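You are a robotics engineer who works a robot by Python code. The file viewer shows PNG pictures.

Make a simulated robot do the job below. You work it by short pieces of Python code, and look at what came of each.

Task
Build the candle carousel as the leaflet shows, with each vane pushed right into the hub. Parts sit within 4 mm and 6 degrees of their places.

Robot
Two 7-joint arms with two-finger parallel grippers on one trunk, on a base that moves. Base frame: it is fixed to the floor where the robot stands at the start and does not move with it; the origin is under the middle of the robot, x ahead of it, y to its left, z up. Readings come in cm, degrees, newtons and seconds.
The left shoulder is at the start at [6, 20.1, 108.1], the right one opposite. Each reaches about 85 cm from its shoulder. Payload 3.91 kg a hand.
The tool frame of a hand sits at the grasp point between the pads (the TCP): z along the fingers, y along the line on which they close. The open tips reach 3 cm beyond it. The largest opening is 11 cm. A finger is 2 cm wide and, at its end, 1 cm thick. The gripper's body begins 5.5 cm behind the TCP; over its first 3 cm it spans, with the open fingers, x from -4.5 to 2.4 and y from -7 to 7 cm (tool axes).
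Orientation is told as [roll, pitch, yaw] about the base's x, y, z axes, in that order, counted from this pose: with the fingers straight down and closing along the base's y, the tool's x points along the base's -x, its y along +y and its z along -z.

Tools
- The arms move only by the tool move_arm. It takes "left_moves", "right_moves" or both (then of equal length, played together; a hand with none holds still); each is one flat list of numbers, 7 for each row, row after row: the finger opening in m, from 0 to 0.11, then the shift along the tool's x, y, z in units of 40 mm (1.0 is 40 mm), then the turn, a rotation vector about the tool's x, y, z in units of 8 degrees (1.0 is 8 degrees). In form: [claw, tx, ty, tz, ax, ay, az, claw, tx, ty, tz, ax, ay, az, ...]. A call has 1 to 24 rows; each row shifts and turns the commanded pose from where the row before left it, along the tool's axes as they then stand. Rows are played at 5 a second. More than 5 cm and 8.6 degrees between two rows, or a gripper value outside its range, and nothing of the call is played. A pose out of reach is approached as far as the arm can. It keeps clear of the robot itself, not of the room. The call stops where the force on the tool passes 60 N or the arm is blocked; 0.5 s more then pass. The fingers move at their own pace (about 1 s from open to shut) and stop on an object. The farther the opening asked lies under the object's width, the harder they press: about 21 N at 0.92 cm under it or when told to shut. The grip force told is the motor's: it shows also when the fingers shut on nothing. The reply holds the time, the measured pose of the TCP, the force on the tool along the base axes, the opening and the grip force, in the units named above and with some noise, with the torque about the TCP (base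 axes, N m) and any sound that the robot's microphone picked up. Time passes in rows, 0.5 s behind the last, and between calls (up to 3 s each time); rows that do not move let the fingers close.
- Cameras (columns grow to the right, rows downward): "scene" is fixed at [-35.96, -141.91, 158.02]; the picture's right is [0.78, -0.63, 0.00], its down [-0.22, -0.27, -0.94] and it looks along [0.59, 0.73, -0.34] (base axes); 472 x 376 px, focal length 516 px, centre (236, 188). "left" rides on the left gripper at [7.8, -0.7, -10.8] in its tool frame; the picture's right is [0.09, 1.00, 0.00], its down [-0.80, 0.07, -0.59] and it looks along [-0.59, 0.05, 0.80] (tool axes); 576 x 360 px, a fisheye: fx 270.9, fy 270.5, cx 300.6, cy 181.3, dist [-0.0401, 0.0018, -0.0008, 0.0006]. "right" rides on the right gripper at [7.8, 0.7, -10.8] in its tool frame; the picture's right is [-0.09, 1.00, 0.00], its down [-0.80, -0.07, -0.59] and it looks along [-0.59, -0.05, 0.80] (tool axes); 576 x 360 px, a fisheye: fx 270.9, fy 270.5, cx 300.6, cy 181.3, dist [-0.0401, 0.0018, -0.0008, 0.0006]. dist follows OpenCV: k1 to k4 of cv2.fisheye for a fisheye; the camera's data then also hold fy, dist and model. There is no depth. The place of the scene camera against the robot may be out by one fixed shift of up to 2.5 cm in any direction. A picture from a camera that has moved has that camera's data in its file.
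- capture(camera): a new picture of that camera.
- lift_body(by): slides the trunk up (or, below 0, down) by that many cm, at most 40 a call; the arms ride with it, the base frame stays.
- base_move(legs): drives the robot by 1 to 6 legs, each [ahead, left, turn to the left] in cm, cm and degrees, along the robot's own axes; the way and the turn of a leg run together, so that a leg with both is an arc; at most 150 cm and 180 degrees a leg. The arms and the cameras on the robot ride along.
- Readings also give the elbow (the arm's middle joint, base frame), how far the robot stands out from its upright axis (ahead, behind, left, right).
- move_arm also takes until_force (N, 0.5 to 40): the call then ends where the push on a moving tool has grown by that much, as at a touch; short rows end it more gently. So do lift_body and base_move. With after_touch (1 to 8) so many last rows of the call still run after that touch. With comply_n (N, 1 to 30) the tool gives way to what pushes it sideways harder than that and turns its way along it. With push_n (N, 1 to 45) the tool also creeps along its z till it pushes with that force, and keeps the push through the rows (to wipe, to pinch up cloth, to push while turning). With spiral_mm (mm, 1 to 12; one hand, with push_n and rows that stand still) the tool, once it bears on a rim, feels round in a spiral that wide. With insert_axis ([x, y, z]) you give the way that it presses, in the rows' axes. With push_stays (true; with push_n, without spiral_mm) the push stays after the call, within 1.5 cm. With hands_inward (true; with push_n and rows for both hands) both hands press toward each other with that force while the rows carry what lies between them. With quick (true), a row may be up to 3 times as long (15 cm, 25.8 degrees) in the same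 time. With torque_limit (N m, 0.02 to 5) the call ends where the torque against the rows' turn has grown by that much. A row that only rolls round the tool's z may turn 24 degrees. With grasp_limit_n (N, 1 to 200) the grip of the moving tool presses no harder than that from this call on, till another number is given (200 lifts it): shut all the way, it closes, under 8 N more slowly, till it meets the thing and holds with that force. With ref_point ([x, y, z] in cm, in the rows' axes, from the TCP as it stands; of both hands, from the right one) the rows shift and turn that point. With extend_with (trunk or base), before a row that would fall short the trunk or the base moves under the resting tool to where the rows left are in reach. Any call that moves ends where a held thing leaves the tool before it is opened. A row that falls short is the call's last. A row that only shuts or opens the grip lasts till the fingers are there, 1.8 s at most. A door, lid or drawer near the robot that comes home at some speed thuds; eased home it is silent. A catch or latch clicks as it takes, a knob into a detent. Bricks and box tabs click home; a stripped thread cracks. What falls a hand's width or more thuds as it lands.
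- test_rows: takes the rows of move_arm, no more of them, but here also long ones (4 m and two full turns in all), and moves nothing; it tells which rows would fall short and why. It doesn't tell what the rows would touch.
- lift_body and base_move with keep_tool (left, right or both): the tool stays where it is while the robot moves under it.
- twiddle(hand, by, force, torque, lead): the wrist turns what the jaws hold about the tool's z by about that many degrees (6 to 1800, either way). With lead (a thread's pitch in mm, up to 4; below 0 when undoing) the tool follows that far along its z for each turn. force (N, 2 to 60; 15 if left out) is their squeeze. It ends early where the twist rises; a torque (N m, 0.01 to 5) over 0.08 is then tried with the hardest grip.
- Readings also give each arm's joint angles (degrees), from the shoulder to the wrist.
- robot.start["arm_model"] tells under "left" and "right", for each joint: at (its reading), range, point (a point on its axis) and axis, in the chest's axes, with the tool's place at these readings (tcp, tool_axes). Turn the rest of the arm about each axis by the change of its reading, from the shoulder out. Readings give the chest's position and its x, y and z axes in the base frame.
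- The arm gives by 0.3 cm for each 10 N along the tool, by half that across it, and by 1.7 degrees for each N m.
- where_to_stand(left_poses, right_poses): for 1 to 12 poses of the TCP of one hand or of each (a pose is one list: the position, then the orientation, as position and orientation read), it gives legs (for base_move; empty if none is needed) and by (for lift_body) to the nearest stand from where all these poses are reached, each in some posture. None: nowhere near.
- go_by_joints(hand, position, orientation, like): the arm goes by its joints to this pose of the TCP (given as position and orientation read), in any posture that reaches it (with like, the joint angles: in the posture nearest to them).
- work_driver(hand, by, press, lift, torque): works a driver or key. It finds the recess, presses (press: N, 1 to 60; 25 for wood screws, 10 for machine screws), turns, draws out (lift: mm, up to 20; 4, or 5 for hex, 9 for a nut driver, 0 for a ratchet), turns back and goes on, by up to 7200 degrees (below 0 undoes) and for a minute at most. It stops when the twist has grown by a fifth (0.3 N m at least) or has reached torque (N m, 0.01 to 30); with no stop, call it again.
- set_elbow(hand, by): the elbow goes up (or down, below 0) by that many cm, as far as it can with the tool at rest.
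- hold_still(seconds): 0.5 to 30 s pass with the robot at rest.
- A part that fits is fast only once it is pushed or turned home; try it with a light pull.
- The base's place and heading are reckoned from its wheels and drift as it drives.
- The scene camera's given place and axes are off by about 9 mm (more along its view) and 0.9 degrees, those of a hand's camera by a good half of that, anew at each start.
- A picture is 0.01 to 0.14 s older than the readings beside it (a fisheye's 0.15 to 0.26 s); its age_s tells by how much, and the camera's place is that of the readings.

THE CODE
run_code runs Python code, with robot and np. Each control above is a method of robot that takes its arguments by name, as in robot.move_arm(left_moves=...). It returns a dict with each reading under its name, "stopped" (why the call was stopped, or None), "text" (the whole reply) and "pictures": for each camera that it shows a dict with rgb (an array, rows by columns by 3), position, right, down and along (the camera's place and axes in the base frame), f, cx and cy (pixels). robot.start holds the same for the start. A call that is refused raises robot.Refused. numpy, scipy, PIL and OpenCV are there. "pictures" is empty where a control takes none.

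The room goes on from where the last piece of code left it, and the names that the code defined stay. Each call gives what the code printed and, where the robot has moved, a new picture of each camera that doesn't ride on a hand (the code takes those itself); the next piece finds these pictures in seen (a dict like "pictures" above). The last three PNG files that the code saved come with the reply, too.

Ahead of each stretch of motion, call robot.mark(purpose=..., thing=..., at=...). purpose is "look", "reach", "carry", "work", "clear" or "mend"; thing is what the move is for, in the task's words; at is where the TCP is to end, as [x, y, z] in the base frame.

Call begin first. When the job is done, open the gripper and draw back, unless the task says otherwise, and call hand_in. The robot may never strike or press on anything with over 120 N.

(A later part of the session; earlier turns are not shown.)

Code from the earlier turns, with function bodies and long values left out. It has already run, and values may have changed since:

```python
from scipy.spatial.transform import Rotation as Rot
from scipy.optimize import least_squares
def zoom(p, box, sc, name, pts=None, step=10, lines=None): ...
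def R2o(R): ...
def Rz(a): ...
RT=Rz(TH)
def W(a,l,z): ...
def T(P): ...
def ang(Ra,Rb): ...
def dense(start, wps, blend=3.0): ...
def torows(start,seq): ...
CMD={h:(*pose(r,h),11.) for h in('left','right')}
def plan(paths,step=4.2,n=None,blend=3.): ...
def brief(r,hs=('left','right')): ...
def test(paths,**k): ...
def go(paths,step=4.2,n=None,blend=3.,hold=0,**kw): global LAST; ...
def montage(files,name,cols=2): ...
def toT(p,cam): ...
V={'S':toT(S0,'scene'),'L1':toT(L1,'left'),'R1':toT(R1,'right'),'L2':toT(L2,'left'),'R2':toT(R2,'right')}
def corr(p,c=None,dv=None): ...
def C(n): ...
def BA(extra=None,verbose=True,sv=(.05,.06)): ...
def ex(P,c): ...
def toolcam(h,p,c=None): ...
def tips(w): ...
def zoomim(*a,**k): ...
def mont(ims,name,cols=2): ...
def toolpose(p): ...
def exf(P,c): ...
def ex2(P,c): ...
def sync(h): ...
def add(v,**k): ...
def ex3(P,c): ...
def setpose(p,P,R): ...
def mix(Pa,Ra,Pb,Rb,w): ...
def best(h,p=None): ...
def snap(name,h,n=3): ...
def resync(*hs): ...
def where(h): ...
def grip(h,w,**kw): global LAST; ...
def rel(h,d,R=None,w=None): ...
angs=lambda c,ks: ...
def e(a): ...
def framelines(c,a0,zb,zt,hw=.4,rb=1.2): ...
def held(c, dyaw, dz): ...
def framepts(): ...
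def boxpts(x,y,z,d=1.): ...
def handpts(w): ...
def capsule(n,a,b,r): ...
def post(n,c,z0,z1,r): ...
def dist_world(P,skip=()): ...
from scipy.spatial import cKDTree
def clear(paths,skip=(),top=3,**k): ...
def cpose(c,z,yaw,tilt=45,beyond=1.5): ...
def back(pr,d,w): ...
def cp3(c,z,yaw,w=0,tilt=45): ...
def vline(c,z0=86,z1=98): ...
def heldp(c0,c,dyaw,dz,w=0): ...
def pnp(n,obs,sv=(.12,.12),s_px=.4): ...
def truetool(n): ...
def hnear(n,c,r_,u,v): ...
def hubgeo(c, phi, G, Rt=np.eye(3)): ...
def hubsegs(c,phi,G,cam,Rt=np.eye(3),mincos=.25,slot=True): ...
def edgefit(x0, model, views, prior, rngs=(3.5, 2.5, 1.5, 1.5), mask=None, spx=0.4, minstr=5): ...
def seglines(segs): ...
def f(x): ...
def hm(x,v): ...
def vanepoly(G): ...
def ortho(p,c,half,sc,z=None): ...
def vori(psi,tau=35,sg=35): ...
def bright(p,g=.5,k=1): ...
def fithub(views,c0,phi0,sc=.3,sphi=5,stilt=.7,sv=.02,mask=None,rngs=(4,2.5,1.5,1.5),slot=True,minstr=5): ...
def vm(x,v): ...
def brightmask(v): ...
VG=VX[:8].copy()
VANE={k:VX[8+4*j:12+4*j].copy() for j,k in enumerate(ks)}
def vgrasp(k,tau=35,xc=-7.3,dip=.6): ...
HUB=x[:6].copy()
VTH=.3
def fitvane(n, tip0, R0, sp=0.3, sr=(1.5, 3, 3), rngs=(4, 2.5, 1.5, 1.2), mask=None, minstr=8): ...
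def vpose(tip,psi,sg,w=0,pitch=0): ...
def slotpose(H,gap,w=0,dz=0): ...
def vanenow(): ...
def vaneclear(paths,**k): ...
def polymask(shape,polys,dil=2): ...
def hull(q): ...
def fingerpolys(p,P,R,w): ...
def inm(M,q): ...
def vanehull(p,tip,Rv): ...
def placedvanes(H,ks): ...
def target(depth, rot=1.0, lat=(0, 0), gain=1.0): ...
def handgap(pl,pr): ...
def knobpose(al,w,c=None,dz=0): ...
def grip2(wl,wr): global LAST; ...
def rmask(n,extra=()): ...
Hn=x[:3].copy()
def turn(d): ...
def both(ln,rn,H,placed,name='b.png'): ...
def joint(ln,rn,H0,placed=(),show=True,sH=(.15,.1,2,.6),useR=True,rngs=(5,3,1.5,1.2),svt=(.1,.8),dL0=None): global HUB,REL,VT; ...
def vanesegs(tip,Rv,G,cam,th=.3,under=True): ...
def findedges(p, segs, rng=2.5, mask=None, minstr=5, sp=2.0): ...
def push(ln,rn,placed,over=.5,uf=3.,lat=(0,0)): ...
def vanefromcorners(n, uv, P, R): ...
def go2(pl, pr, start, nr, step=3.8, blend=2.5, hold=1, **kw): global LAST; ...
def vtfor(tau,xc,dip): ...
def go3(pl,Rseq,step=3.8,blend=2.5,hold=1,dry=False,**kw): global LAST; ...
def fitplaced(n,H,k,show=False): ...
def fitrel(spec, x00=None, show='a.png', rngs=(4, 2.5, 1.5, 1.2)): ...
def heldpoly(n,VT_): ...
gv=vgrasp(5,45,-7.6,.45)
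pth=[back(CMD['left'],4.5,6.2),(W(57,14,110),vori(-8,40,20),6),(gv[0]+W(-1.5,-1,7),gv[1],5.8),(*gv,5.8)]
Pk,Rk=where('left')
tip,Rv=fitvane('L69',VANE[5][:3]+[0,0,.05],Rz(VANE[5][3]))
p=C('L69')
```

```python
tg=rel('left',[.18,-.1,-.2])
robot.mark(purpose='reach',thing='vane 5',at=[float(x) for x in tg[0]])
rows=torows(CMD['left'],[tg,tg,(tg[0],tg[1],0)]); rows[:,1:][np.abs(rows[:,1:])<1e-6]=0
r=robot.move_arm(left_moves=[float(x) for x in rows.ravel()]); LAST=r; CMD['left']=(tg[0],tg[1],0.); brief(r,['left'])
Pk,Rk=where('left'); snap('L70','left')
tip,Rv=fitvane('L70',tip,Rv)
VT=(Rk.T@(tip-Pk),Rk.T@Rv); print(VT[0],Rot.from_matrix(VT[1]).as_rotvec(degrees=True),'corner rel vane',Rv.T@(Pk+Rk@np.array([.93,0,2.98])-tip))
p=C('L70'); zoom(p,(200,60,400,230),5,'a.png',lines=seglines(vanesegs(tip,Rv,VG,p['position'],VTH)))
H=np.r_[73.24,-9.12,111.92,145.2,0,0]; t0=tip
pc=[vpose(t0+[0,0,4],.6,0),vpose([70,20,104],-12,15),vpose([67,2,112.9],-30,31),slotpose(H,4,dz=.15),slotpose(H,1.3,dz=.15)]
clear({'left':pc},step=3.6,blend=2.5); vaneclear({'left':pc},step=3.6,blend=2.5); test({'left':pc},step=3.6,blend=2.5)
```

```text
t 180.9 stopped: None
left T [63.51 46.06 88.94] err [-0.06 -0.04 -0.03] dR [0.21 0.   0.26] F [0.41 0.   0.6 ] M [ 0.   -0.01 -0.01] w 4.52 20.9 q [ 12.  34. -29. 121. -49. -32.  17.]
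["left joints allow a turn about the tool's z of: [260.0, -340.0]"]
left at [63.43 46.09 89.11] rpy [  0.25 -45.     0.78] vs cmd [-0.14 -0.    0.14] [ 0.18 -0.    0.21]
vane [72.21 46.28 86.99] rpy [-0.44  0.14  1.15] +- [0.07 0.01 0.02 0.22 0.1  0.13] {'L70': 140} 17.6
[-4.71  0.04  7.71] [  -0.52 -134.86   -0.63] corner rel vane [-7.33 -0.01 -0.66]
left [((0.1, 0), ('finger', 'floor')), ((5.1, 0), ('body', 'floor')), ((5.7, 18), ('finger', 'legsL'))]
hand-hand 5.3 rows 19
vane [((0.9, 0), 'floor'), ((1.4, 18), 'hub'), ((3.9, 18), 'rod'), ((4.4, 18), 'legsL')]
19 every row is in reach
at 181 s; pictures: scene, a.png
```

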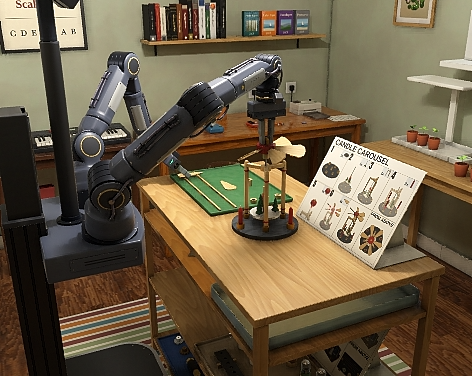

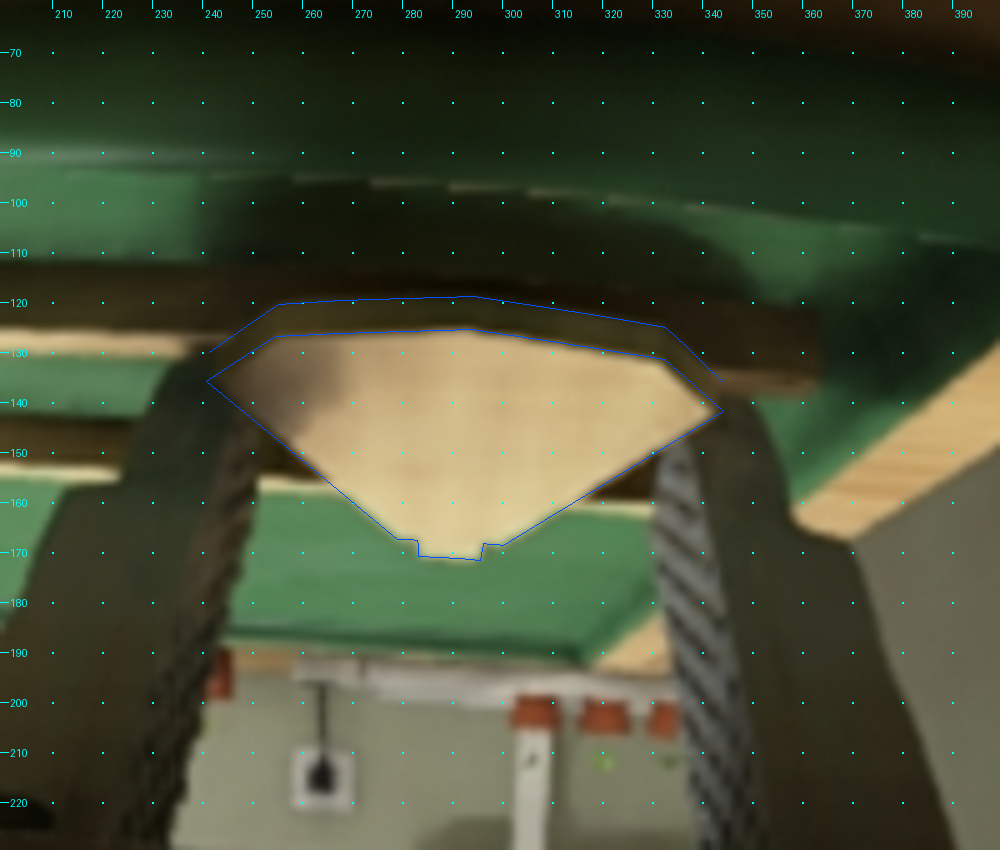

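```python
VT=(VT[0]+VT[1]@np.array([.1,0,0]),VT[1]); t0=Pk+Rk@VT[0]
pc=[vpose(t0+[0,0,4],1.,0),vpose([70,20,104],-12,15),vpose([67,2,112.9],-30,31),slotpose(H,4,dz=.15),slotpose(H,1.2,dz=.15)]
robot.mark(purpose='carry',thing='vane 5',at=[float(x) for x in pc[-1][0]])
r=go({'left':pc},step=3.6,blend=2.5,hold=1)
snap('L71','left'); snap('R71','right'); where('left')
joint('L71','R71',H,[1,2,3,4],svt=(.12,.8))
```

```text
t 185.7 stopped: None
left T [ 63.47  -0.69 113.68] err [ 0.14  0.11 -0.13] dR [ 0.16 -0.02  0.26] F [ 0.34 -0.12  1.  ] M [ 0.02  0.01 -0.02] w 4.52 21.1 q [ -49.   24.  -25.  106. -120.  -29.  136.]
["left joints allow a turn about the tool's z of: [340.0, -40.0]"]
left at [ 63.4   -0.69 113.76] rpy [-44.   -35.85  -5.26] vs cmd [ 0.06  0.11 -0.05] [0.16 0.03 0.2 ]
hub [ 73.33  -9.22 111.99 145.23  -0.18   0.25] | tip in slot frame (in, left, up) [-1.32  0.21  0.03] roll/pitch/yaw [ 1.39 -0.23 -0.07] | dVT [ 0.07  0.02 -0.04  0.94 -0.22 -0.22] dL [-0.04  0.04 -0.09  0.07  0.03 -0.03] {'L71': 216, 'R71': 226} 51.4
at 186 s; pictures: scene, a.png
```

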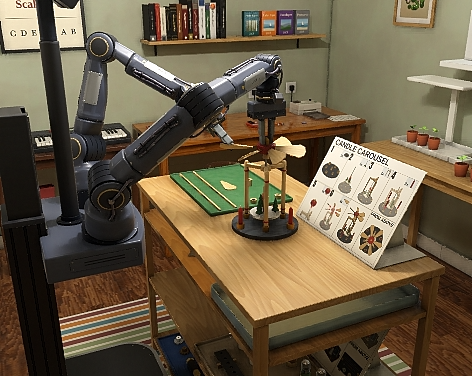

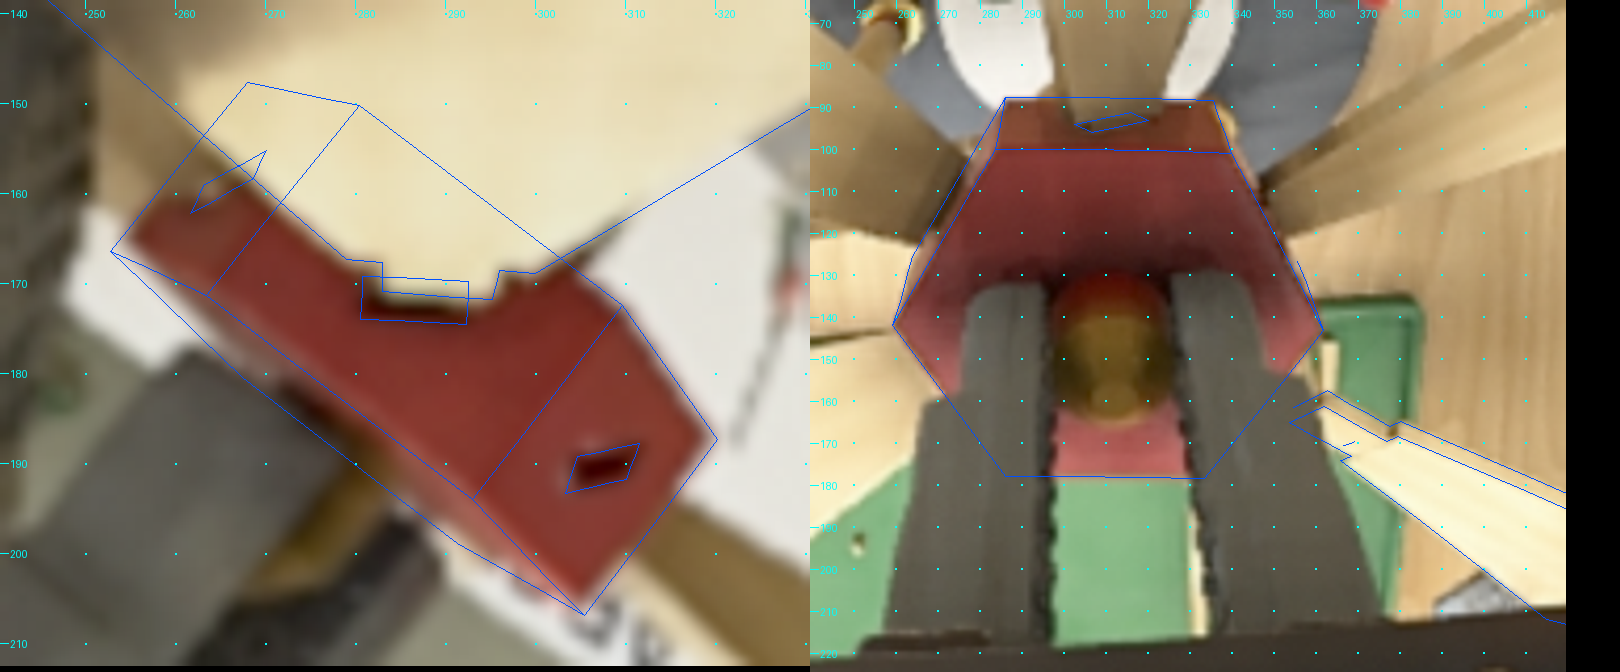

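```python
tg=target(-.45,rot=.7)
robot.mark(purpose='carry',thing='vane 5',at=[float(x) for x in tg[0]])
r=go({'left':[tg]},n=3,hold=1)
snap('L72','left'); snap('R72','right'); where('left')
joint('L72','R72',np.r_[HUB[:4],0,0],[1,2,3,4],dL0=REL['dL'])
```

```text
t 186.5 stopped: None
left T [ 64.17  -1.41 113.88] err [ 0.19  0.02 -0.03] dR [ 0.17 -0.34  0.18] F [ 0.19  0.05 -0.2 ] M [ 0.01  0.02 -0.02] w 4.52 21.0 q [ -49.   26.  -25.  104. -120.  -30.  137.]
["left joints allow a turn about the tool's z of: [340.0, -40.0]"]
left at [ 64.    -1.47 113.92] rpy [-44.84 -35.53  -4.76] vs cmd [ 0.02 -0.04  0.01] [ 0.22 -0.27  0.26]
hub [ 73.35  -9.25 112.01 145.3   -0.22   0.3 ] | tip in slot frame (in, left, up) [-0.56 -0.02  0.03] roll/pitch/yaw [ 0.97 -0.25 -0.17] | dVT [-0.03  0.01  0.01  0.29  0.04 -0.06] dL [-0.06  0.19 -0.12  0.06  0.04  0.02] {'L72': 210, 'R72': 213} 45.1
at 187 s; pictures: scene, a.png
```

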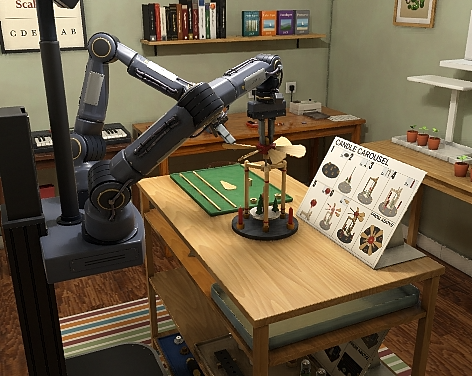

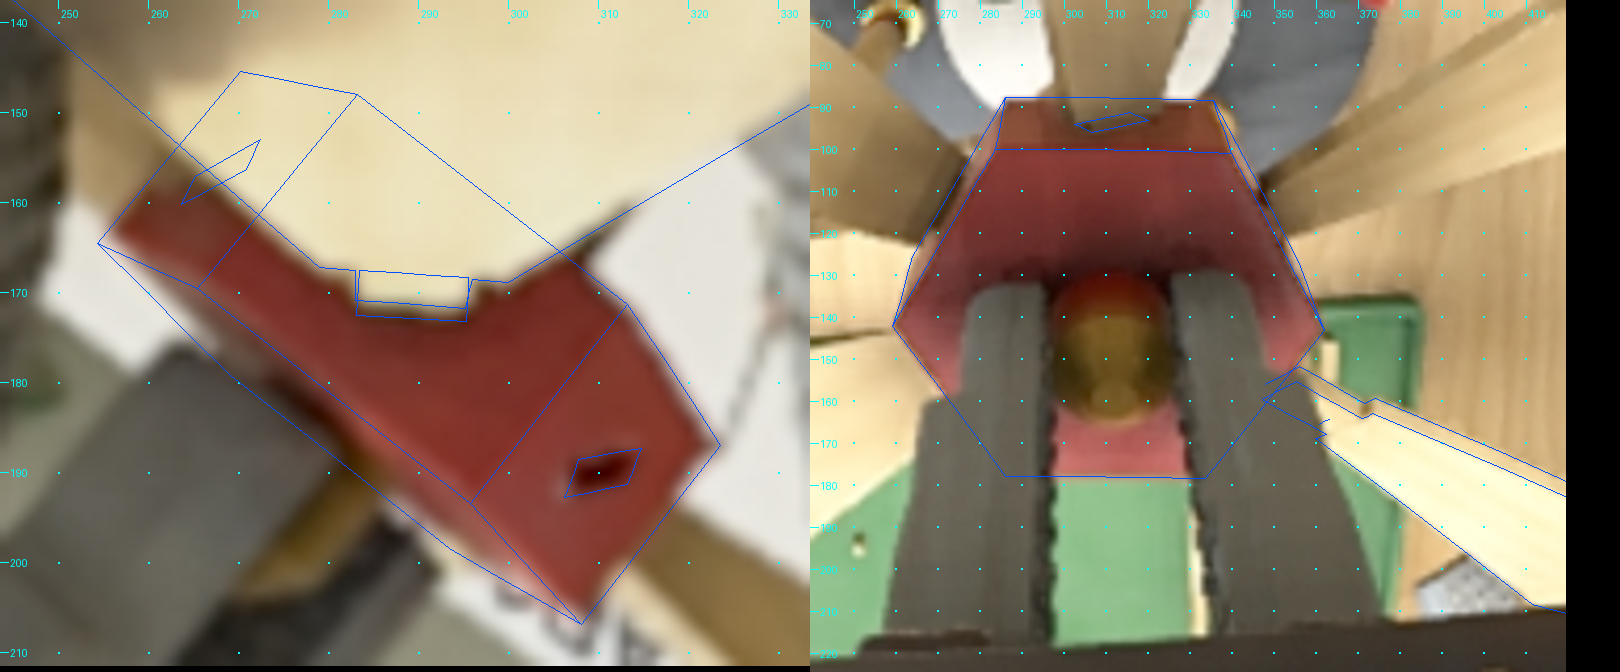

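```python
robot.mark(purpose='work',thing='vane 5 into the hub',at=[float(x) for x in target(1.4,rot=0)[0]])
HUB[4:]=0
push('L73','R73',[1,2,3,4],over=.35,uf=2.5)
```

```text
t 188.8 stopped: stopped in row 9 (left hand): the force on the tool changed by as much as was asked; the commanded pose now lies on the row's line, as far along as the tool got
left T [ 65.45  -2.78 113.77] err [-0.42 -0.04 -0.1 ] dR [ 0.26 -0.15  0.34] F [-0.1  -0.03 -0.4 ] M [0.04 0.04 0.04] w 4.48 20.1 q [ -48.   29.  -25.  100. -120.  -31.  138.]
["left joints allow a turn about the tool's z of: [340.0, -40.0]", "stopped in row 9 (left hand): the force on the tool changed by as much as was asked; the commanded pose now lies on the row's line, as far along as the tool got"]
depth by travel 1.2955088670175554 right F [ 0.17 -0.27  1.7 ]
hub [ 73.37  -9.24 111.97 144.78   0.19  -0.09] | tip in slot frame (in, left, up) [ 1.35 -0.11  0.07] roll/pitch/yaw [ 0.22 -1.85  0.35] | dVT [ 0.12 -0.03 -0.09 -0.01 -1.35 -0.07] dL [-0.03  0.33 -0.07 -0.11  0.04  0.06] {'L73': 200, 'R73': 172} 54.1
at 189 s; pictures: scene, a.png, b.png
```

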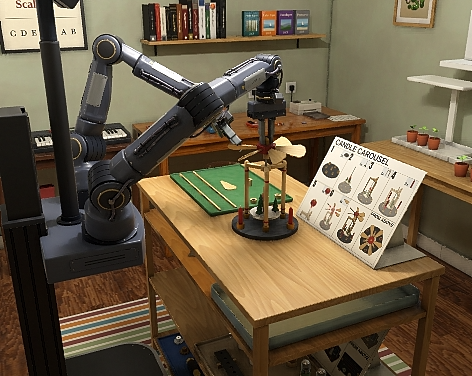

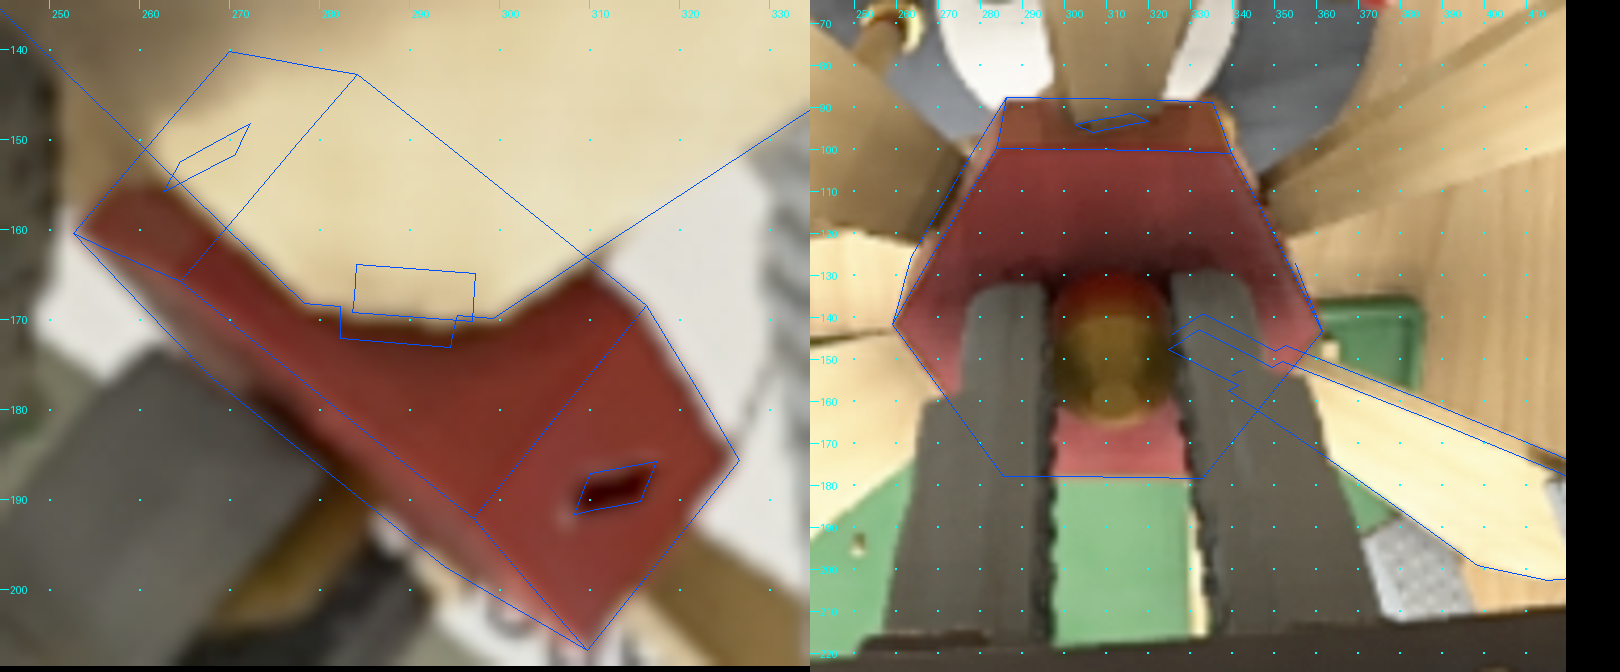

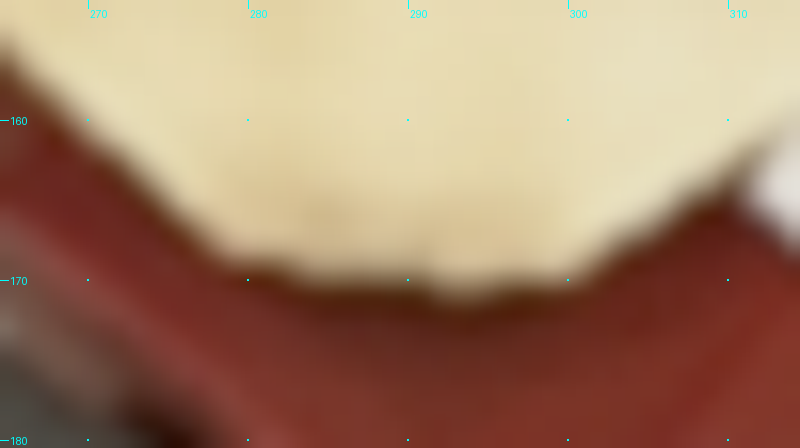

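```python
from scipy.ndimage import map_coordinates
def edgeprof(n,x0,x1,y0,y1):
    im=V[n]['rgb'].astype(float)[...,1]; out=[]
    for x in range(x0,x1+1):
        c=im[y0:y1,x]; lo=c[-3:].mean(); hi=c[:2].mean(); t=(lo+hi)/2; i=np.argmax(c<t); out.append(y0+i-1+(c[i-1]-t)/(c[i-1]-c[i]))
    return np.array(out)
snap('L74','left',6)
for n,x0,x1 in(('L59',282,303),('L67',279,300),('L73',279,300),('L74',279,300),('L72',279,300),('L54',280,301)):
    y=edgeprof(n,x0,x1,163,177); xs=np.arange(len(y)); s=np.r_[1:4,len(y)-4:len(y)-1]; f=np.polyfit(xs[s],y[s],1); d=y-np.polyval(f,xs)
    print(n,d.round(1),'bump',d[6:-6].mean().round(2))
```

```text
L59 [-0.3  0.   0.  -0.   0.   0.1  0.1  0.1 -0.   0.1  0.3  0.3  0.3  0.3  0.2  0.1  0.1  0.   0.   0.  -0.  -0.3] bump 0.19
L67 [-0.5 -0.1  0.   0.1  0.1  0.2  0.2  0.2  0.3  0.4  0.3  0.3  0.5  0.5  0.4  0.2  0.  -0.1 -0.1 -0.1  0.2  0.2] bump 0.32
L73 [-0.1  0.  -0.   0.   0.2  0.5  0.6  0.5  0.4  0.3  0.3  0.2  0.2  0.5  0.7  0.6  0.4  0.2  0.  -0.  -0.  -0.3] bump 0.43
L74 [-0.1  0.  -0.   0.   0.2  0.5  0.6  0.5  0.4  0.3  0.3  0.2  0.2  0.5  0.7  0.6  0.4  0.2  0.  -0.  -0.  -0.3] bump 0.43
L72 [-0.4 -0.1 -0.   0.2  1.4  2.9  3.2  3.2  3.2  3.1  3.1  3.2  3.3  3.4  3.3  3.1  2.6  0.9 -0.  -0.1  0.1 -0.2] bump 3.2
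L54 [-0.7 -0.1  0.   0.   0.1  0.5  0.8  0.7  0.6  0.5  0.5  0.4  0.3  0.3  0.4  0.6  0.7  0.7  0.3 -0.  -0.2 -0.3] bump 0.52
at 189 s; pictures: none, as the robot has not moved
```

```python
tg=rel('left',REL['Rs'][:,0]*.22)
robot.mark(purpose='work',thing='vane 5 into the hub',at=[float(x) for x in tg[0]])
P0,_=best('left')
r=go({'left':[tg]},n=1,hold=2)
P1,_=where('left'); print((P1-P0)@REL['Rs'],T(r['right_force']))
snap('L75','left'); snap('R75','right')
joint('L75','R75',np.r_[HUB[:4],0,0],[1,2,3,4],dL0=REL['dL'],rngs=(3,2,1.5,1.2),sH=(.2,.1,2,.6))
y=edgeprof('L75',279,300,163,177); xs=np.arange(len(y)); s=np.r_[1:4,len(y)-4:len(y)-1]; d=y-np.polyval(np.polyfit(xs[s],y[s],1),xs); print(d.round(1),d[6:-6].mean())
```

```text
t 189.4 stopped: None
left T [ 65.81  -2.74 113.8 ] err [0.17 0.17 0.03] dR [-0.   0.  -0.1] F [-2.57  1.92  0.4 ] M [0.02 0.04 0.  ] w 4.44 19.8 q [ -48.   29.  -25.  100. -120.  -31.  138.]
["left joints allow a turn about the tool's z of: [340.0, -40.0]"]
left at [ 65.71  -2.76 113.88] rpy [-44.79 -35.34  -4.82] vs cmd [0.07 0.15 0.11] [ 0.01  0.05 -0.11]
[0.29 0.04 0.1 ] [ 2.65 -0.24  1.4 ]
hub [ 73.44  -9.31 111.92 145.    -0.23   0.44] | tip in slot frame (in, left, up) [ 1.42 -0.07  0.03] roll/pitch/yaw [ 0.85 -1.16 -0.11] | dVT [-0.05  0.02 -0.   -0.05  0.55  0.01] dL [-0.1   0.34 -0.15 -0.08  0.02 -0.07] {'L75': 197, 'R75': 180} 54.2
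[-0.5 -0.   0.1 -0.   0.   0.3  0.3  0.1 -0.   0.   0.2  0.3  0.4  0.4  0.5  0.6  0.4  0.2  0.   0.  -0.1 -0.3] 0.2707017401853477
at 189 s; pictures: scene, a.png
```

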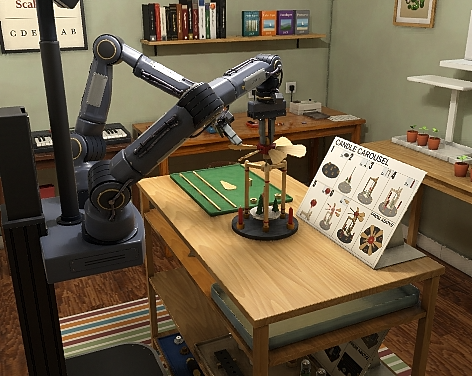

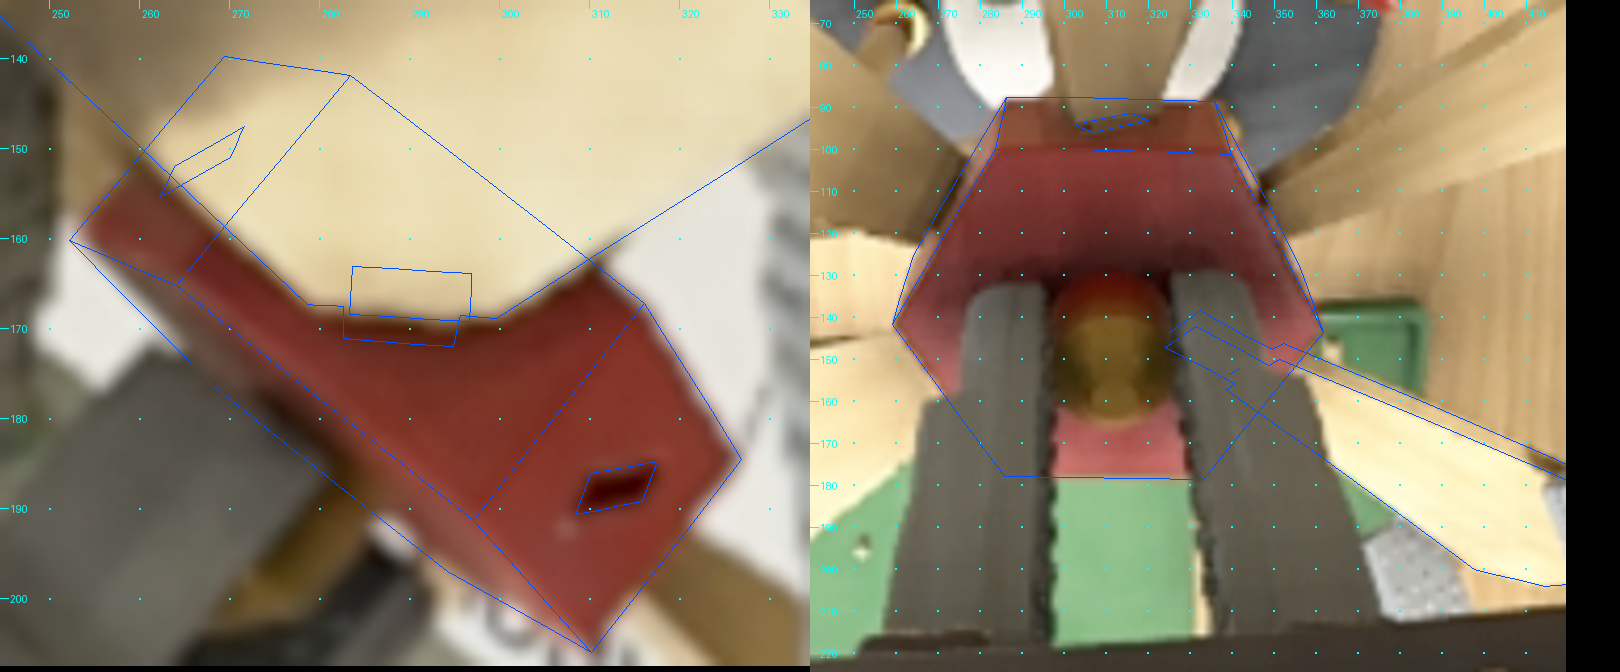

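```python
robot.mark(purpose='clear',thing='vane 5',at=[float(x) for x in CMD['left'][0]])
r=go({'left':[rel('left',[0,0,0],w=6.2)]},n=1,hold=1)
snap('L76','left'); snap('R76','right')
print(VANE[1])
Pl_=vanepoly(VG); Pl_=np.vstack([Pl_*(1-t)+np.roll(Pl_,1,0)*t for t in np.arange(0,1,.1)]); VPTS=np.vstack([Pl_*[1,s,1] for s in(1,.5,0)])
def rotorclear(paths,H,ks,held=False,**k):
    seq,_=plan(paths,**k); X=np.vstack([tp+VPTS@Rp.T for tp,Rp in placedvanes(H,ks)]); tr=cKDTree(X); o=[]
    for P,R,w in seq['left']:
        a=tr.query(T(np.vstack(handpts(max(w,4.6)))@R.T+P))[0].min(); b=tr.query(T(P+(VT[0]+VPTS@VT[1].T)@R.T))[0].min() if held else 99
        o.append((round(float(a),1),round(float(b),1)))
    print('to placed vanes',o)
gv=vgrasp(1,20,-9.2,-.9)
pth=[back(CMD['left'],4.5,6.2),(W(62,12,113),vori(10,35,15),6.2),(W(73,22,101),vori(75,22,0),6.2),(gv[0]+W(0,-.5,4),gv[1],6.2),(*gv,6.2)]
print(T(gv[0]))
H=np.r_[73.3,-9.2,111.95,145,0,0]
clear({'left':pth},step=3.8,blend=2.5); rotorclear({'left':pth},H,[1,2,3,4,5],step=3.8,blend=2.5); test({'left':pth},step=3.8,blend=2.5)
```

```text
t 190.4 stopped: None
left T [ 65.82  -2.68 113.71] err [ 0.19  0.22 -0.06] dR [-0.   0.  -0.1] F [ 0.02  0.32 -0.8 ] M [0.   0.   0.03] w 6.23 0.1 q [ -48.   30.  -25.  100. -120.  -31.  138.]
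["left joints allow a turn about the tool's z of: [340.0, -40.0]"]
[76.33 35.46 85.95 92.17]
[76.68 26.12 89.97]
left [((-0.3, 23), ('finger', 'floor')), ((2.4, 23), ('finger', 'stand')), ((3.6, 0), ('finger', 'legsL'))]
hand-hand 3.0 rows 24
to placed vanes [(4.0, 99.0), (4.2, 99.0), (4.9, 99.0), (6.2, 99.0), (7.5, 99.0), (7.4, 99.0), (7.6, 99.0), (8.3, 99.0), (9.0, 99.0), (9.3, 99.0), (9.7, 99.0), (9.7, 99.0), (8.7, 99.0), (8.0, 99.0), (7.8, 99.0), (7.7, 99.0), (7.3, 99.0), (5.8, 99.0), (4.8, 99.0), (6.0, 99.0), (8.7, 99.0), (10.3, 99.0), (10.3, 99.0), (10.4, 99.0)]
24 left hand would fall short: row 12, 13, 14, 15, 16, 17, 18, 19, 20, 21, 22, 23 (row 12: joint 7 at its end (1 is at the shoulder); short by 0.8 cm and 3.0 degrees; another posture of the arm reaches the last pose; with extend_with the robot looks for a place from which the rows are in reach)
at 190 s; pictures: scene
```

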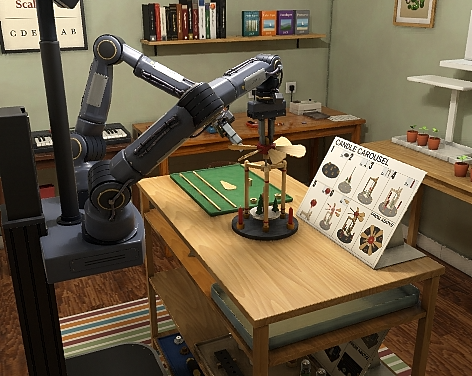

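```python
import json
am=robot.start['arm_model']['left']; print(json.dumps(am)[:1500])
print({k:LAST[k] for k in LAST if 'chest' in k or 'elbow' in k})
b0=back(CMD['left'],4.5,6.2); end=[(gv[0]+W(0,-.5,4),gv[1],6.2),(*gv,6.2)]
cands={'A':[b0,(W(60,14,110),vori(-10,25,10),6.2),(W(72,24,100),vori(30,15,0),6.2)]+end,
'B':[b0,(W(58,16,108),vori(-8,40,15),6.2),(W(68,27,98),vori(10,25,0),6.2)]+end,
'C':[b0,(W(62,14,112),vori(-25,15,10),6.2),(W(72,24,100),vori(20,10,0),6.2)]+end,
'D':[b0,(W(62,16,110),vori(-20,25,0),6.2),(W(73,25,98),vori(20,15,0),6.2)]+end}
for k,p_ in cands.items(): print(k,end=' '); test({'left':p_},step=3.8,blend=2.5)
```

```text
{"at": [-30.09, 10.82, -0.44, 97.03, -17.1, 83.24, 33.45], "range": [[-129.0, 129.0], [-84.0, 118.0], [-147.0, 147.0], [2.0, 152.0], [-164.0, 164.0], [-115.0, 115.0], [-172.0, 172.0]], "point": [[7.12, 14.65, -15.38], [7.3, 20.17, -0.26], [9.07, 22.69, 9.4], [13.18, 28.58, 31.94], [21.43, 23.12, 30.58], [38.95, 11.51, 27.68], [38.79, 11.51, 20.69]], "axis": [[0.0114, 0.3432, 0.9392], [0.4977, 0.8127, -0.303], [-0.1739, -0.2487, -0.9528], [0.4911, 0.8168, -0.3028], [-0.8259, 0.5471, 0.1364], [0.5509, 0.8345, -0.0121], [0.0225, -0.0004, 0.9998]], "slides": [false, false, false, false, false, false, false], "tcp": [38.49, 11.52, 7.19], "tool_axes": [[-0.9998, -0.0003, 0.0225], [-0.0002, 1.0, 0.0004], [-0.0225, 0.0004, -0.9998]]}
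{'left_elbow': [39.55, 15.89, 139.96], 'right_elbow': [38.62, -35.17, 130.27], 'chest position': [18.67, 2.36, 108.53], 'chest axes': [[0.9694, -0.2457, -0.0021], [0.2457, 0.9694, 0.0004], [0.0019, -0.0009, 1.0]]}
A 25 left hand would fall short: row 14, 15, 16, 17, 18, 19, 20, 21, 22, 23 (row 14: joint 7 at its end (1 is at the shoulder); short by 0.6 cm and 4.0 degrees; another posture of the arm reaches the last pose; with extend_with the robot looks for a place from which the rows are in reach)
B 27 left hand would fall short: row 15, 16, 17, 18, 19, 20, 21, 22, 23 (row 15: joint 7 at its end (1 is at the shoulder); short by 0.3 cm and 3.0 degrees; another posture of the arm reaches the last pose; with extend_with the robot looks for a place from which the rows are in reach)
C 28 left hand would fall short: row 15, 16, 17, 18, 19, 20, 21, 22, 23 (row 15: joint 7 at its end (1 is at the shoulder); short by 0.6 cm and 6.0 degrees; another posture of the arm reaches the last pose; with extend_with the robot looks for a place from which the rows are in reach)
D 28 left hand would fall short: row 15, 16, 17, 18, 19, 20, 21, 22, 23 (row 15: joint 7 at its end (1 is at the shoulder); short by 0.4 cm and 6.0 degrees; another posture of the arm reaches the last pose; with extend_with the robot looks for a place from which the rows are in reach)
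at 190 s; pictures: scene
```

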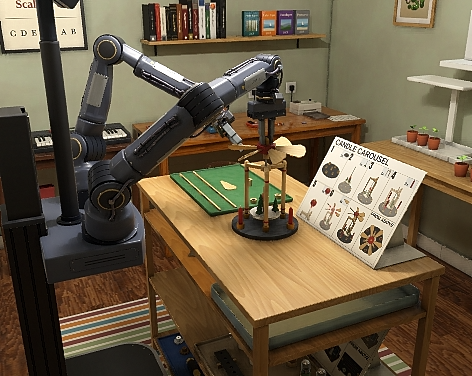

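```python
def fk(h,q,r=None):
    r=r or LAST; m=robot.start['arm_model'][h]; Rr=np.eye(3); t=np.zeros(3); pts=[]
    for i in range(7):
        ax=np.array(m['axis'][i]); pt=np.array(m['point'][i]); pts.append(Rr@pt+t); Ri=Rot.from_rotvec(ax/np.linalg.norm(ax)*np.radians(q[i]-m['at'][i])).as_matrix()
        t=Rr@(pt-Ri@pt)+t; Rr=Rr@Ri
    A=np.array(r['chest axes']).T; c=np.array(r['chest position'])
    return c+A@(Rr@np.array(m['tcp'])+t),A@Rr@np.array(m['tool_axes']).T,c+np.array(pts)@A.T
print([k for k in LAST if 'joint' in k])
qk=[k for k in LAST if 'joint' in k and 'left' in k][0]; q0=np.array(LAST[qk],float)
P,R,pts=fk('left',q0); print(P,CMD['left'][0],ang(Rot.from_matrix(R).as_matrix(),CMD['left'][1]),pts[3])
lo,hi=np.array(am['range']).T
def ik(h,P,R,qs,wq=.02):
    def f(q):
        p,r_,_=fk(h,q); return np.r_[p-P,np.degrees(Rot.from_matrix(r_@R.T).as_rotvec())*.5,(q-qs)*wq*np.array([1,1,1,1,.2,.2,.2])]
    s=least_squares(f,np.clip(qs,lo+1,hi-1),bounds=(lo,hi)); return s.x,np.abs(s.fun[:6]).max()
qb,er=ik('left',b0[0],b0[1],q0); print('back',qb,er)
for qs in([0,35,0,100,-30,60,100],[-30,35,-25,100,-30,60,100],[20,35,30,100,-60,60,120],[0,35,0,100,150,-60,-80]):
    q,er=ik('left',*end[0][:2],np.array(qs,float)); print(q.round(),round(er,2),T(fk('left',q)[2][[3,5]]).round())
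```

```text
['left_joint angles', 'right_joint angles', "left joints allow a turn about the tool's z of"]
[ 64.33 -19.46 113.03] [ 62.78 -19.36 113.77] 0.7949450695071469 [ 41.53  15.78 139.98]
back [ -49.97   19.62  -24.8   104.91 -130.03  -31.12  146.35] 0.008495875767877692
[ -9.  54.   4.  70. -45.  72. 124.] 0.04 [[ 52.  30. 128.]
 [ 77.  19. 113.]]
[-24.  56. -24.  70. -22.  64. 112.] 0.05 [[ 51.  23. 129.]
 [ 77.  19. 113.]]
[  5.  58.  31.  70. -65.  83. 132.] 0.04 [[ 53.  36. 124.]
 [ 77.  19. 113.]]
[ -9.  54.   4.  70. 135. -72. -56.] 0.04 [[ 52.  30. 128.]
 [ 77.  19. 113.]]
at 190 s; pictures: none, as the robot has not moved
```

```python
def jpath(qa,qb_,Pa,Pb,w,n=8,via=None):
    out=[]; ea=(Pa[0]-fk('left',qa)[0],Pa[1]@fk('left',qa)[1].T); eb=(Pb[0]-fk('left',qb_)[0],Pb[1]@fk('left',qb_)[1].T)
    for s in np.arange(1,n+1)/n:
        q=qa+(qb_-qa)*s+(0 if via is None else np.array(via)*4*s*(1-s)); P,R,_=fk('left',q); R=Rot.from_matrix(R).as_matrix()
        out.append((P+ea[0]*(1-s)+eb[0]*s,R,w))
    out[-1]=(Pb[0],Pb[1],w); return out
pre=(gv[0]+W(-1,0,7),gv[1],6.2)
for qs in([0,35,0,100,-30,60,100],[-30,35,-25,100,-30,60,100],[20,35,30,100,-60,60,120]):
    qe,er=ik('left',*pre[:2],np.array(qs,float)); jp=jpath(qb,qe,b0,pre,6.2)
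    print(qe.round()); print(np.array([np.r_[T(p[0]),R2o(RT.T@p[1])] for p in jp]).round())
    p_=[b0]+jp+[(*gv,6.2)]; test({'left':p_},step=3.8,blend=1.5); rotorclear({'left':p_},H,[1,2,3,4,5],step=3.8,blend=1.5); clear({'left':p_},step=3.8,blend=1.5)
```

```text
[-10.  50.   4.  72. -44.  74. 123.]
[[ 71.   1. 118. -52. -39.  14.]
 [ 77.   4. 118. -57. -39.  33.]
 [ 82.   9. 116. -57. -36.  50.]
 [ 84.  14. 114. -53. -33.  64.]
 [ 85.  19. 110. -45. -30.  75.]
 [ 83.  23. 105. -33. -27.  83.]
 [ 80.  25. 100. -17. -24.  89.]
 [ 76.  26.  97.   0. -20.  92.]]
26 left hand would fall short: row 11, 12, 13, 14, 15, 16, 17, 18, 19, 20, 21, 22, 23, 24 (row 11: joint 7 at its end (1 is at the shoulder); short by 0.8 cm and 2.0 degrees; another posture of the arm reaches the last pose; with extend_with the robot looks for a place from which the rows are in reach)
to placed vanes [(4.0, 99.0), (4.1, 99.0), (1.9, 99.0), (0.3, 99.0), (0.9, 99.0), (2.6, 99.0), (4.7, 99.0), (6.3, 99.0), (5.7, 99.0), (4.4, 99.0), (3.5, 99.0), (3.0, 99.0), (2.5, 99.0), (1.9, 99.0), (2.2, 99.0), (2.7, 99.0), (3.9, 99.0), (4.9, 99.0), (5.9, 99.0), (7.2, 99.0), (8.0, 99.0), (8.8, 99.0), (9.7, 99.0), (10.8, 99.0), (10.4, 99.0), (10.4, 99.0)]
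left [((-0.3, 25), ('finger', 'floor')), ((2.4, 25), ('finger', 'stand')), ((3.6, 0), ('finger', 'legsL'))]
hand-hand 2.7 rows 26
[-26.  52. -24.  72. -23.  67. 111.]
[[ 71.   2. 118. -52. -38.  16.]
 [ 78.   6. 118. -56. -39.  35.]
 [ 82.  11. 116. -56. -37.  52.]
 [ 85.  16. 113. -51. -34.  66.]
 [ 85.  21. 109. -42. -31.  77.]
 [ 83.  25. 105. -30. -29.  84.]
 [ 80.  26. 101. -16. -25.  89.]
 [ 76.  26.  97.   0. -20.  92.]]
26 left hand would fall short: row 11, 12, 13, 14, 15, 16, 17, 18, 19, 20, 21, 22, 23 (row 11: joint 7 at its end (1 is at the shoulder); short by 0.5 cm and 1.0 degrees; another posture of the arm reaches the last pose; with extend_with the robot looks for a place from which the rows are in reach)
to placed vanes [(4.0, 99.0), (4.1, 99.0), (1.9, 99.0), (0.4, 99.0), (0.8, 99.0), (2.8, 99.0), (5.2, 99.0), (7.0, 99.0), (6.3, 99.0), (5.0, 99.0), (4.4, 99.0), (4.1, 99.0), (3.7, 99.0), (3.3, 99.0), (3.7, 99.0), (4.2, 99.0), (5.2, 99.0), (6.2, 99.0), (7.0, 99.0), (8.0, 99.0), (8.6, 99.0), (9.1, 99.0), (9.7, 99.0), (10.8, 99.0), (10.4, 99.0), (10.4, 99.0)]
left [((-0.3, 25), ('finger', 'floor')), ((2.4, 25), ('finger', 'stand')), ((3.6, 0), ('finger', 'legsL'))]
hand-hand 3.0 rows 26
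[  5.  54.  32.  72. -63.  85. 132.]
[[ 71.   1. 117. -51. -39.  13.]
 [ 77.   3. 117. -56. -40.  31.]
 [ 81.   6. 116. -57. -37.  48.]
 [ 84.  11. 113. -54. -33.  62.]
 [ 85.  16. 109. -46. -29.  73.]
 [ 84.  20. 104. -34. -26.  82.]
 [ 80.  24. 100. -18. -23.  89.]
 [ 76.  26.  97.   0. -20.  92.]]
26 every row is in reach
to placed vanes [(4.0, 99.0), (4.1, 99.0), (1.9, 99.0), (0.1, 99.0), (0.6, 99.0), (2.0, 99.0), (3.7, 99.0), (4.5, 99.0), (4.4, 99.0), (2.7, 99.0), (1.4, 99.0), (0.8, 99.0), (0.3, 99.0), (0.2, 99.0), (0.3, 99.0), (0.9, 99.0), (2.3, 99.0), (3.6, 99.0), (5.0, 99.0), (6.5, 99.0), (7.5, 99.0), (8.5, 99.0), (9.7, 99.0), (10.8, 99.0), (10.4, 99.0), (10.4, 99.0)]
left [((-0.3, 25), ('finger', 'floor')), ((2.4, 25), ('finger', 'stand')), ((3.6, 0), ('finger', 'legsL'))]
hand-hand 2.4 rows 26
at 190 s; pictures: scene
```

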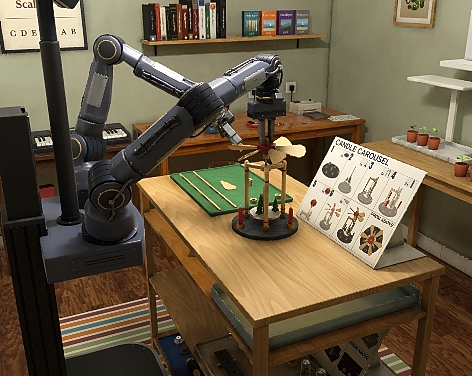

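```python
import time
rng=np.random.default_rng(0)
pre=(gv[0]+W(0,-.3,2.0),gv[1],6.2)
def mkp(x): return [b0,(W(*x[:3]),vori(*x[3:6]),6.2),(W(*x[6:9]),vori(*x[9:12]),6.2),pre]
def ok(p_,**k):
    seq,rows=plan({'left':p_},**k); n=len(rows['left'])
    if n>24: seq,rows=plan({'left':p_},n=24,blend=k.get('blend',3))
    return 'every row' in robot.test_rows(left_moves=[float(x) for x in rows['left'].ravel()])['text'],n
L_=np.array([57,10,104,-10,30,-5, 66,22,96,30,20,-10]); U_=np.array([68,20,114,50,55,35, 77,28,104,88,50,25]); res=[]; t_=time.time()
while time.time()-t_<60 and len(res)<80:
    x=rng.uniform(L_,U_); p_=mkp(x); o,n=ok(p_,step=4.,blend=3.); res.append((o,dense(CMD['left'],p_)[1],x))
print(len(res),sum(r_[0] for r_ in res))
for o,l_,x in sorted([r_ for r_ in res if r_[0]],key=lambda r_:r_[1])[:14]: print(round(l_),x.round())
```

```text
80 12
78 [ 61.  19. 104.  39.  40.  28.  66.  24.  97.  68.  28.  15.]
79 [ 62.  20. 109.  16.  46.  35.  76.  25. 102.  59.  36.  18.]
79 [ 67.  19. 109.  13.  48.  23.  74.  27. 101.  60.  36.  21.]
82 [ 66.  10. 111.   1.  52.  17.  69.  25.  96.  37.  40.  13.]
84 [ 67.  16. 104.  33.  44.  28.  72.  27. 104.  50.  25.   4.]
85 [ 64.  11. 112.  -3.  47.  11.  71.  26.  99.  33.  49.   8.]
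85 [ 65.  12. 111.  11.  53.  25.  69.  28.  96.  41.  27.  16.]
87 [ 66.  16. 107.  15.  50.  20.  77.  24. 100.  64.  45.  -5.]
90 [ 66.  18. 108.  18.  51.  22.  75.  27. 102.  83.  45.  -4.]
91 [ 57.  15. 106.  48.  52.  33.  73.  25. 103.  68.  27.  23.]
91 [ 63.  16. 110.  13.  44.  34.  71.  27.  97.  81.  48.  -1.]
93 [ 64.  13. 104.  -9.  50.  32.  73.  26. 100.  84.  44. -10.]
at 190 s; pictures: scene
```

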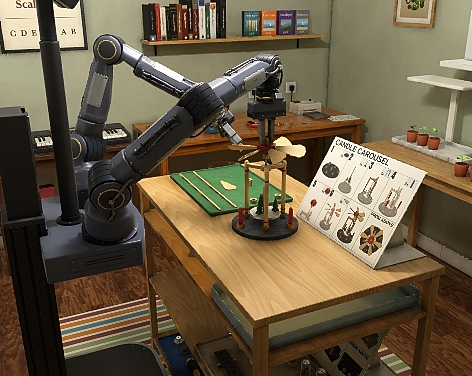

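```python
for x0 in(np.array([65,16,109,15,49,29, 73,26,100,58,36,14.]),np.array([64,16,109,18,48,32, 72,25,100,60,34,18.])):
    sg_=np.array([1,1,1,3,2,3,1,1,1,3,2,3.]); print(sum(ok(mkp(x0+rng.normal(0,1,12)*sg_),step=4.,blend=3.)[0] for i in range(12)),'/12',ok(mkp(x0),step=4.,blend=3.))
    p_=mkp(x0); rotorclear({'left':p_},H,[1,2,3,4,5],step=4.,blend=3.); clear({'left':p_},step=4.,blend=3.)
    seq,_=plan({'left':p_},step=4.,blend=3.); q=q0.copy(); qq=[]
    for P,R,w in seq['left']: q,_=ik('left',P,R,q); qq.append(q)
    print(np.array(qq)[::2].round())
go2(p_,[turn(60)],6,12,step=4.,blend=3.,dry=True)
```

```text
12 /12 (True, 22)
to placed vanes [(4.0, 99.0), (4.2, 99.0), (4.8, 99.0), (6.0, 99.0), (6.0, 99.0), (6.0, 99.0), (6.7, 99.0), (8.1, 99.0), (10.1, 99.0), (12.0, 99.0), (12.1, 99.0), (11.9, 99.0), (12.3, 99.0), (12.5, 99.0), (12.4, 99.0), (12.0, 99.0), (10.7, 99.0), (9.9, 99.0), (9.4, 99.0), (9.5, 99.0), (10.0, 99.0), (10.3, 99.0)]
left [((1.7, 21), ('finger', 'floor')), ((2.6, 21), ('finger', 'stand')), ((3.7, 0), ('finger', 'legsL'))]
hand-hand 3.1 rows 22
[[ -50.   25.  -24.  103. -124.  -29.  141.]
 [ -51.   17.  -25.  109. -132.  -24.  150.]
 [ -52.   13.  -26.  117. -148.   -9.  171.]
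 [ -65.   13.  -40.  124.  -97.    5.  128.]
 [ -65.   15.  -40.  128. -112.   18.  150.]
 [ -61.   22.  -41.  124.  -97.   22.  145.]
 [ -56.   31.  -42.  116.  -74.   24.  131.]
 [ -49.   40.  -42.  106.  -52.   30.  117.]
 [ -43.   48.  -41.   95.  -32.   38.  108.]
 [ -38.   55.  -41.   83.  -16.   49.  103.]
 [ -32.   62.  -41.   72.   -6.   58.  102.]]
11 /12 (True, 22)
to placed vanes [(4.0, 99.0), (4.2, 99.0), (4.9, 99.0), (6.1, 99.0), (6.3, 99.0), (6.3, 99.0), (7.0, 99.0), (8.1, 99.0), (9.9, 99.0), (11.7, 99.0), (12.9, 99.0), (12.2, 99.0), (12.4, 99.0), (12.7, 99.0), (12.3, 99.0), (12.0, 99.0), (10.6, 99.0), (9.8, 99.0), (9.5, 99.0), (9.5, 99.0), (9.9, 99.0), (10.3, 99.0)]
left [((1.7, 21), ('finger', 'floor')), ((2.6, 21), ('finger', 'stand')), ((3.7, 0), ('finger', 'legsL'))]
hand-hand 3.1 rows 22
[[ -50.   25.  -24.  103. -124.  -29.  141.]
 [ -51.   17.  -25.  109. -132.  -24.  150.]
 [ -52.   13.  -26.  118. -145.   -9.  168.]
 [ -64.   12.  -38.  125. -101.    5.  133.]
 [ -64.   13.  -38.  129. -112.   19.  153.]
 [ -62.   19.  -39.  127. -102.   24.  153.]
 [ -57.   28.  -40.  119.  -81.   24.  141.]
 [ -50.   37.  -40.  109.  -58.   28.  126.]
 [ -44.   46.  -40.   98.  -35.   36.  113.]
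 [ -38.   54.  -39.   85.  -18.   47.  106.]
 [ -32.   61.  -39.   73.   -8.   58.  104.]]
23 [0.   0.   0.76] 3.0799662144405637
every row is in reach
at 190 s; pictures: scene
```

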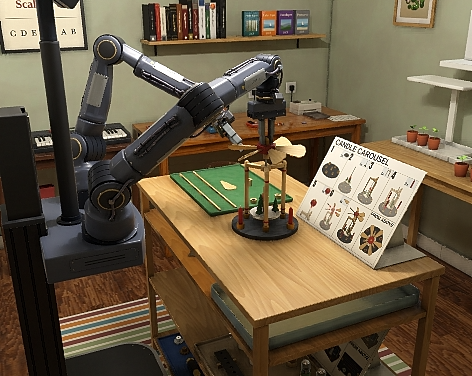

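```python
p_=mkp(np.array([65,16,109,15,49,29, 73,26,100,58,36,14.]))
robot.mark(purpose='reach',thing='vane 6 on the mat',at=[float(x) for x in gv[0]])
r=go2(p_,[turn(60)],6,12,step=4.,blend=3.)
snap('L77','left'); snap('R77','right'); Pk,Rk=where('left'); where('right')
tip,Rv=fitvane('L77',VANE[1][:3],Rz(VANE[1][3]),sr=(.5,.5,3),mask=lambda q,X,key:False)
print('in tool',Rk.T@(tip-Pk), 'corner rel vane',Rv.T@(Pk+Rk@np.array([.93,0,2.98])-tip))
p=C('L77'); zoom(p,(200,40,400,230),4.5,'a.png',lines=seglines(vanesegs(tip,Rv,VG,p['position'],VTH))); zoom(C('R77'),(130,0,480,230),3,'b.png')
Hr=fithub(['R77'],Hn,145+0.,mask=rmask('R77'))[0]
```

```text
t 195.1 stopped: None
left T [76.91 25.96 91.86] err [ 0.23  0.14 -0.11] dR [-0.2   0.09 -0.34] F [0.75 0.3  0.9 ] M [0.03 0.06 0.03] w 6.23 0.1 q [-21.  60. -22.  66. -23.  64. 112.]
right T [ 73.37  -9.34 116.55] err [ 0.15 -0.32  0.16] dR [ 0.3  -0.69  0.03] F [-0.14 -0.24  1.8 ] M [ 0.01 -0.02  0.01] w 1.68 20.9 q [  11.   46.   58.   57.  -54.  104. -118.]
["left joints allow a turn about the tool's z of: [300.0, -100.0]", "right joints allow a turn about the tool's z of: [310.0, -50.0]"]
left at [76.8  25.97 91.91] rpy [  0.1  -19.78  91.83] vs cmd [ 0.11  0.15 -0.05] [-0.23  0.08 -0.31]
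right at [ 73.4   -9.25 116.51] rpy [ -0.44   0.15 150.06] vs cmd [ 0.18 -0.23  0.12] [ 0.36 -0.66 -0.01]
vane [75.98 35.71 85.54] rpy [ 0.23  0.44 92.7 ] +- [0.03 0.01 0.03 0.3  0.15 0.07] {'L77': 192} 10.2
in tool [-7.03  0.49  9.31] corner rel vane [-9.67 -0.34  3.19]
hub [ 73.44  -9.24 111.93 145.43  -0.19  -0.7 ] +- [0.02 0.02 0.03 0.2  0.33 0.23] {'R77': 155} 35.2
at 195 s; pictures: scene, a.png, b.png
```

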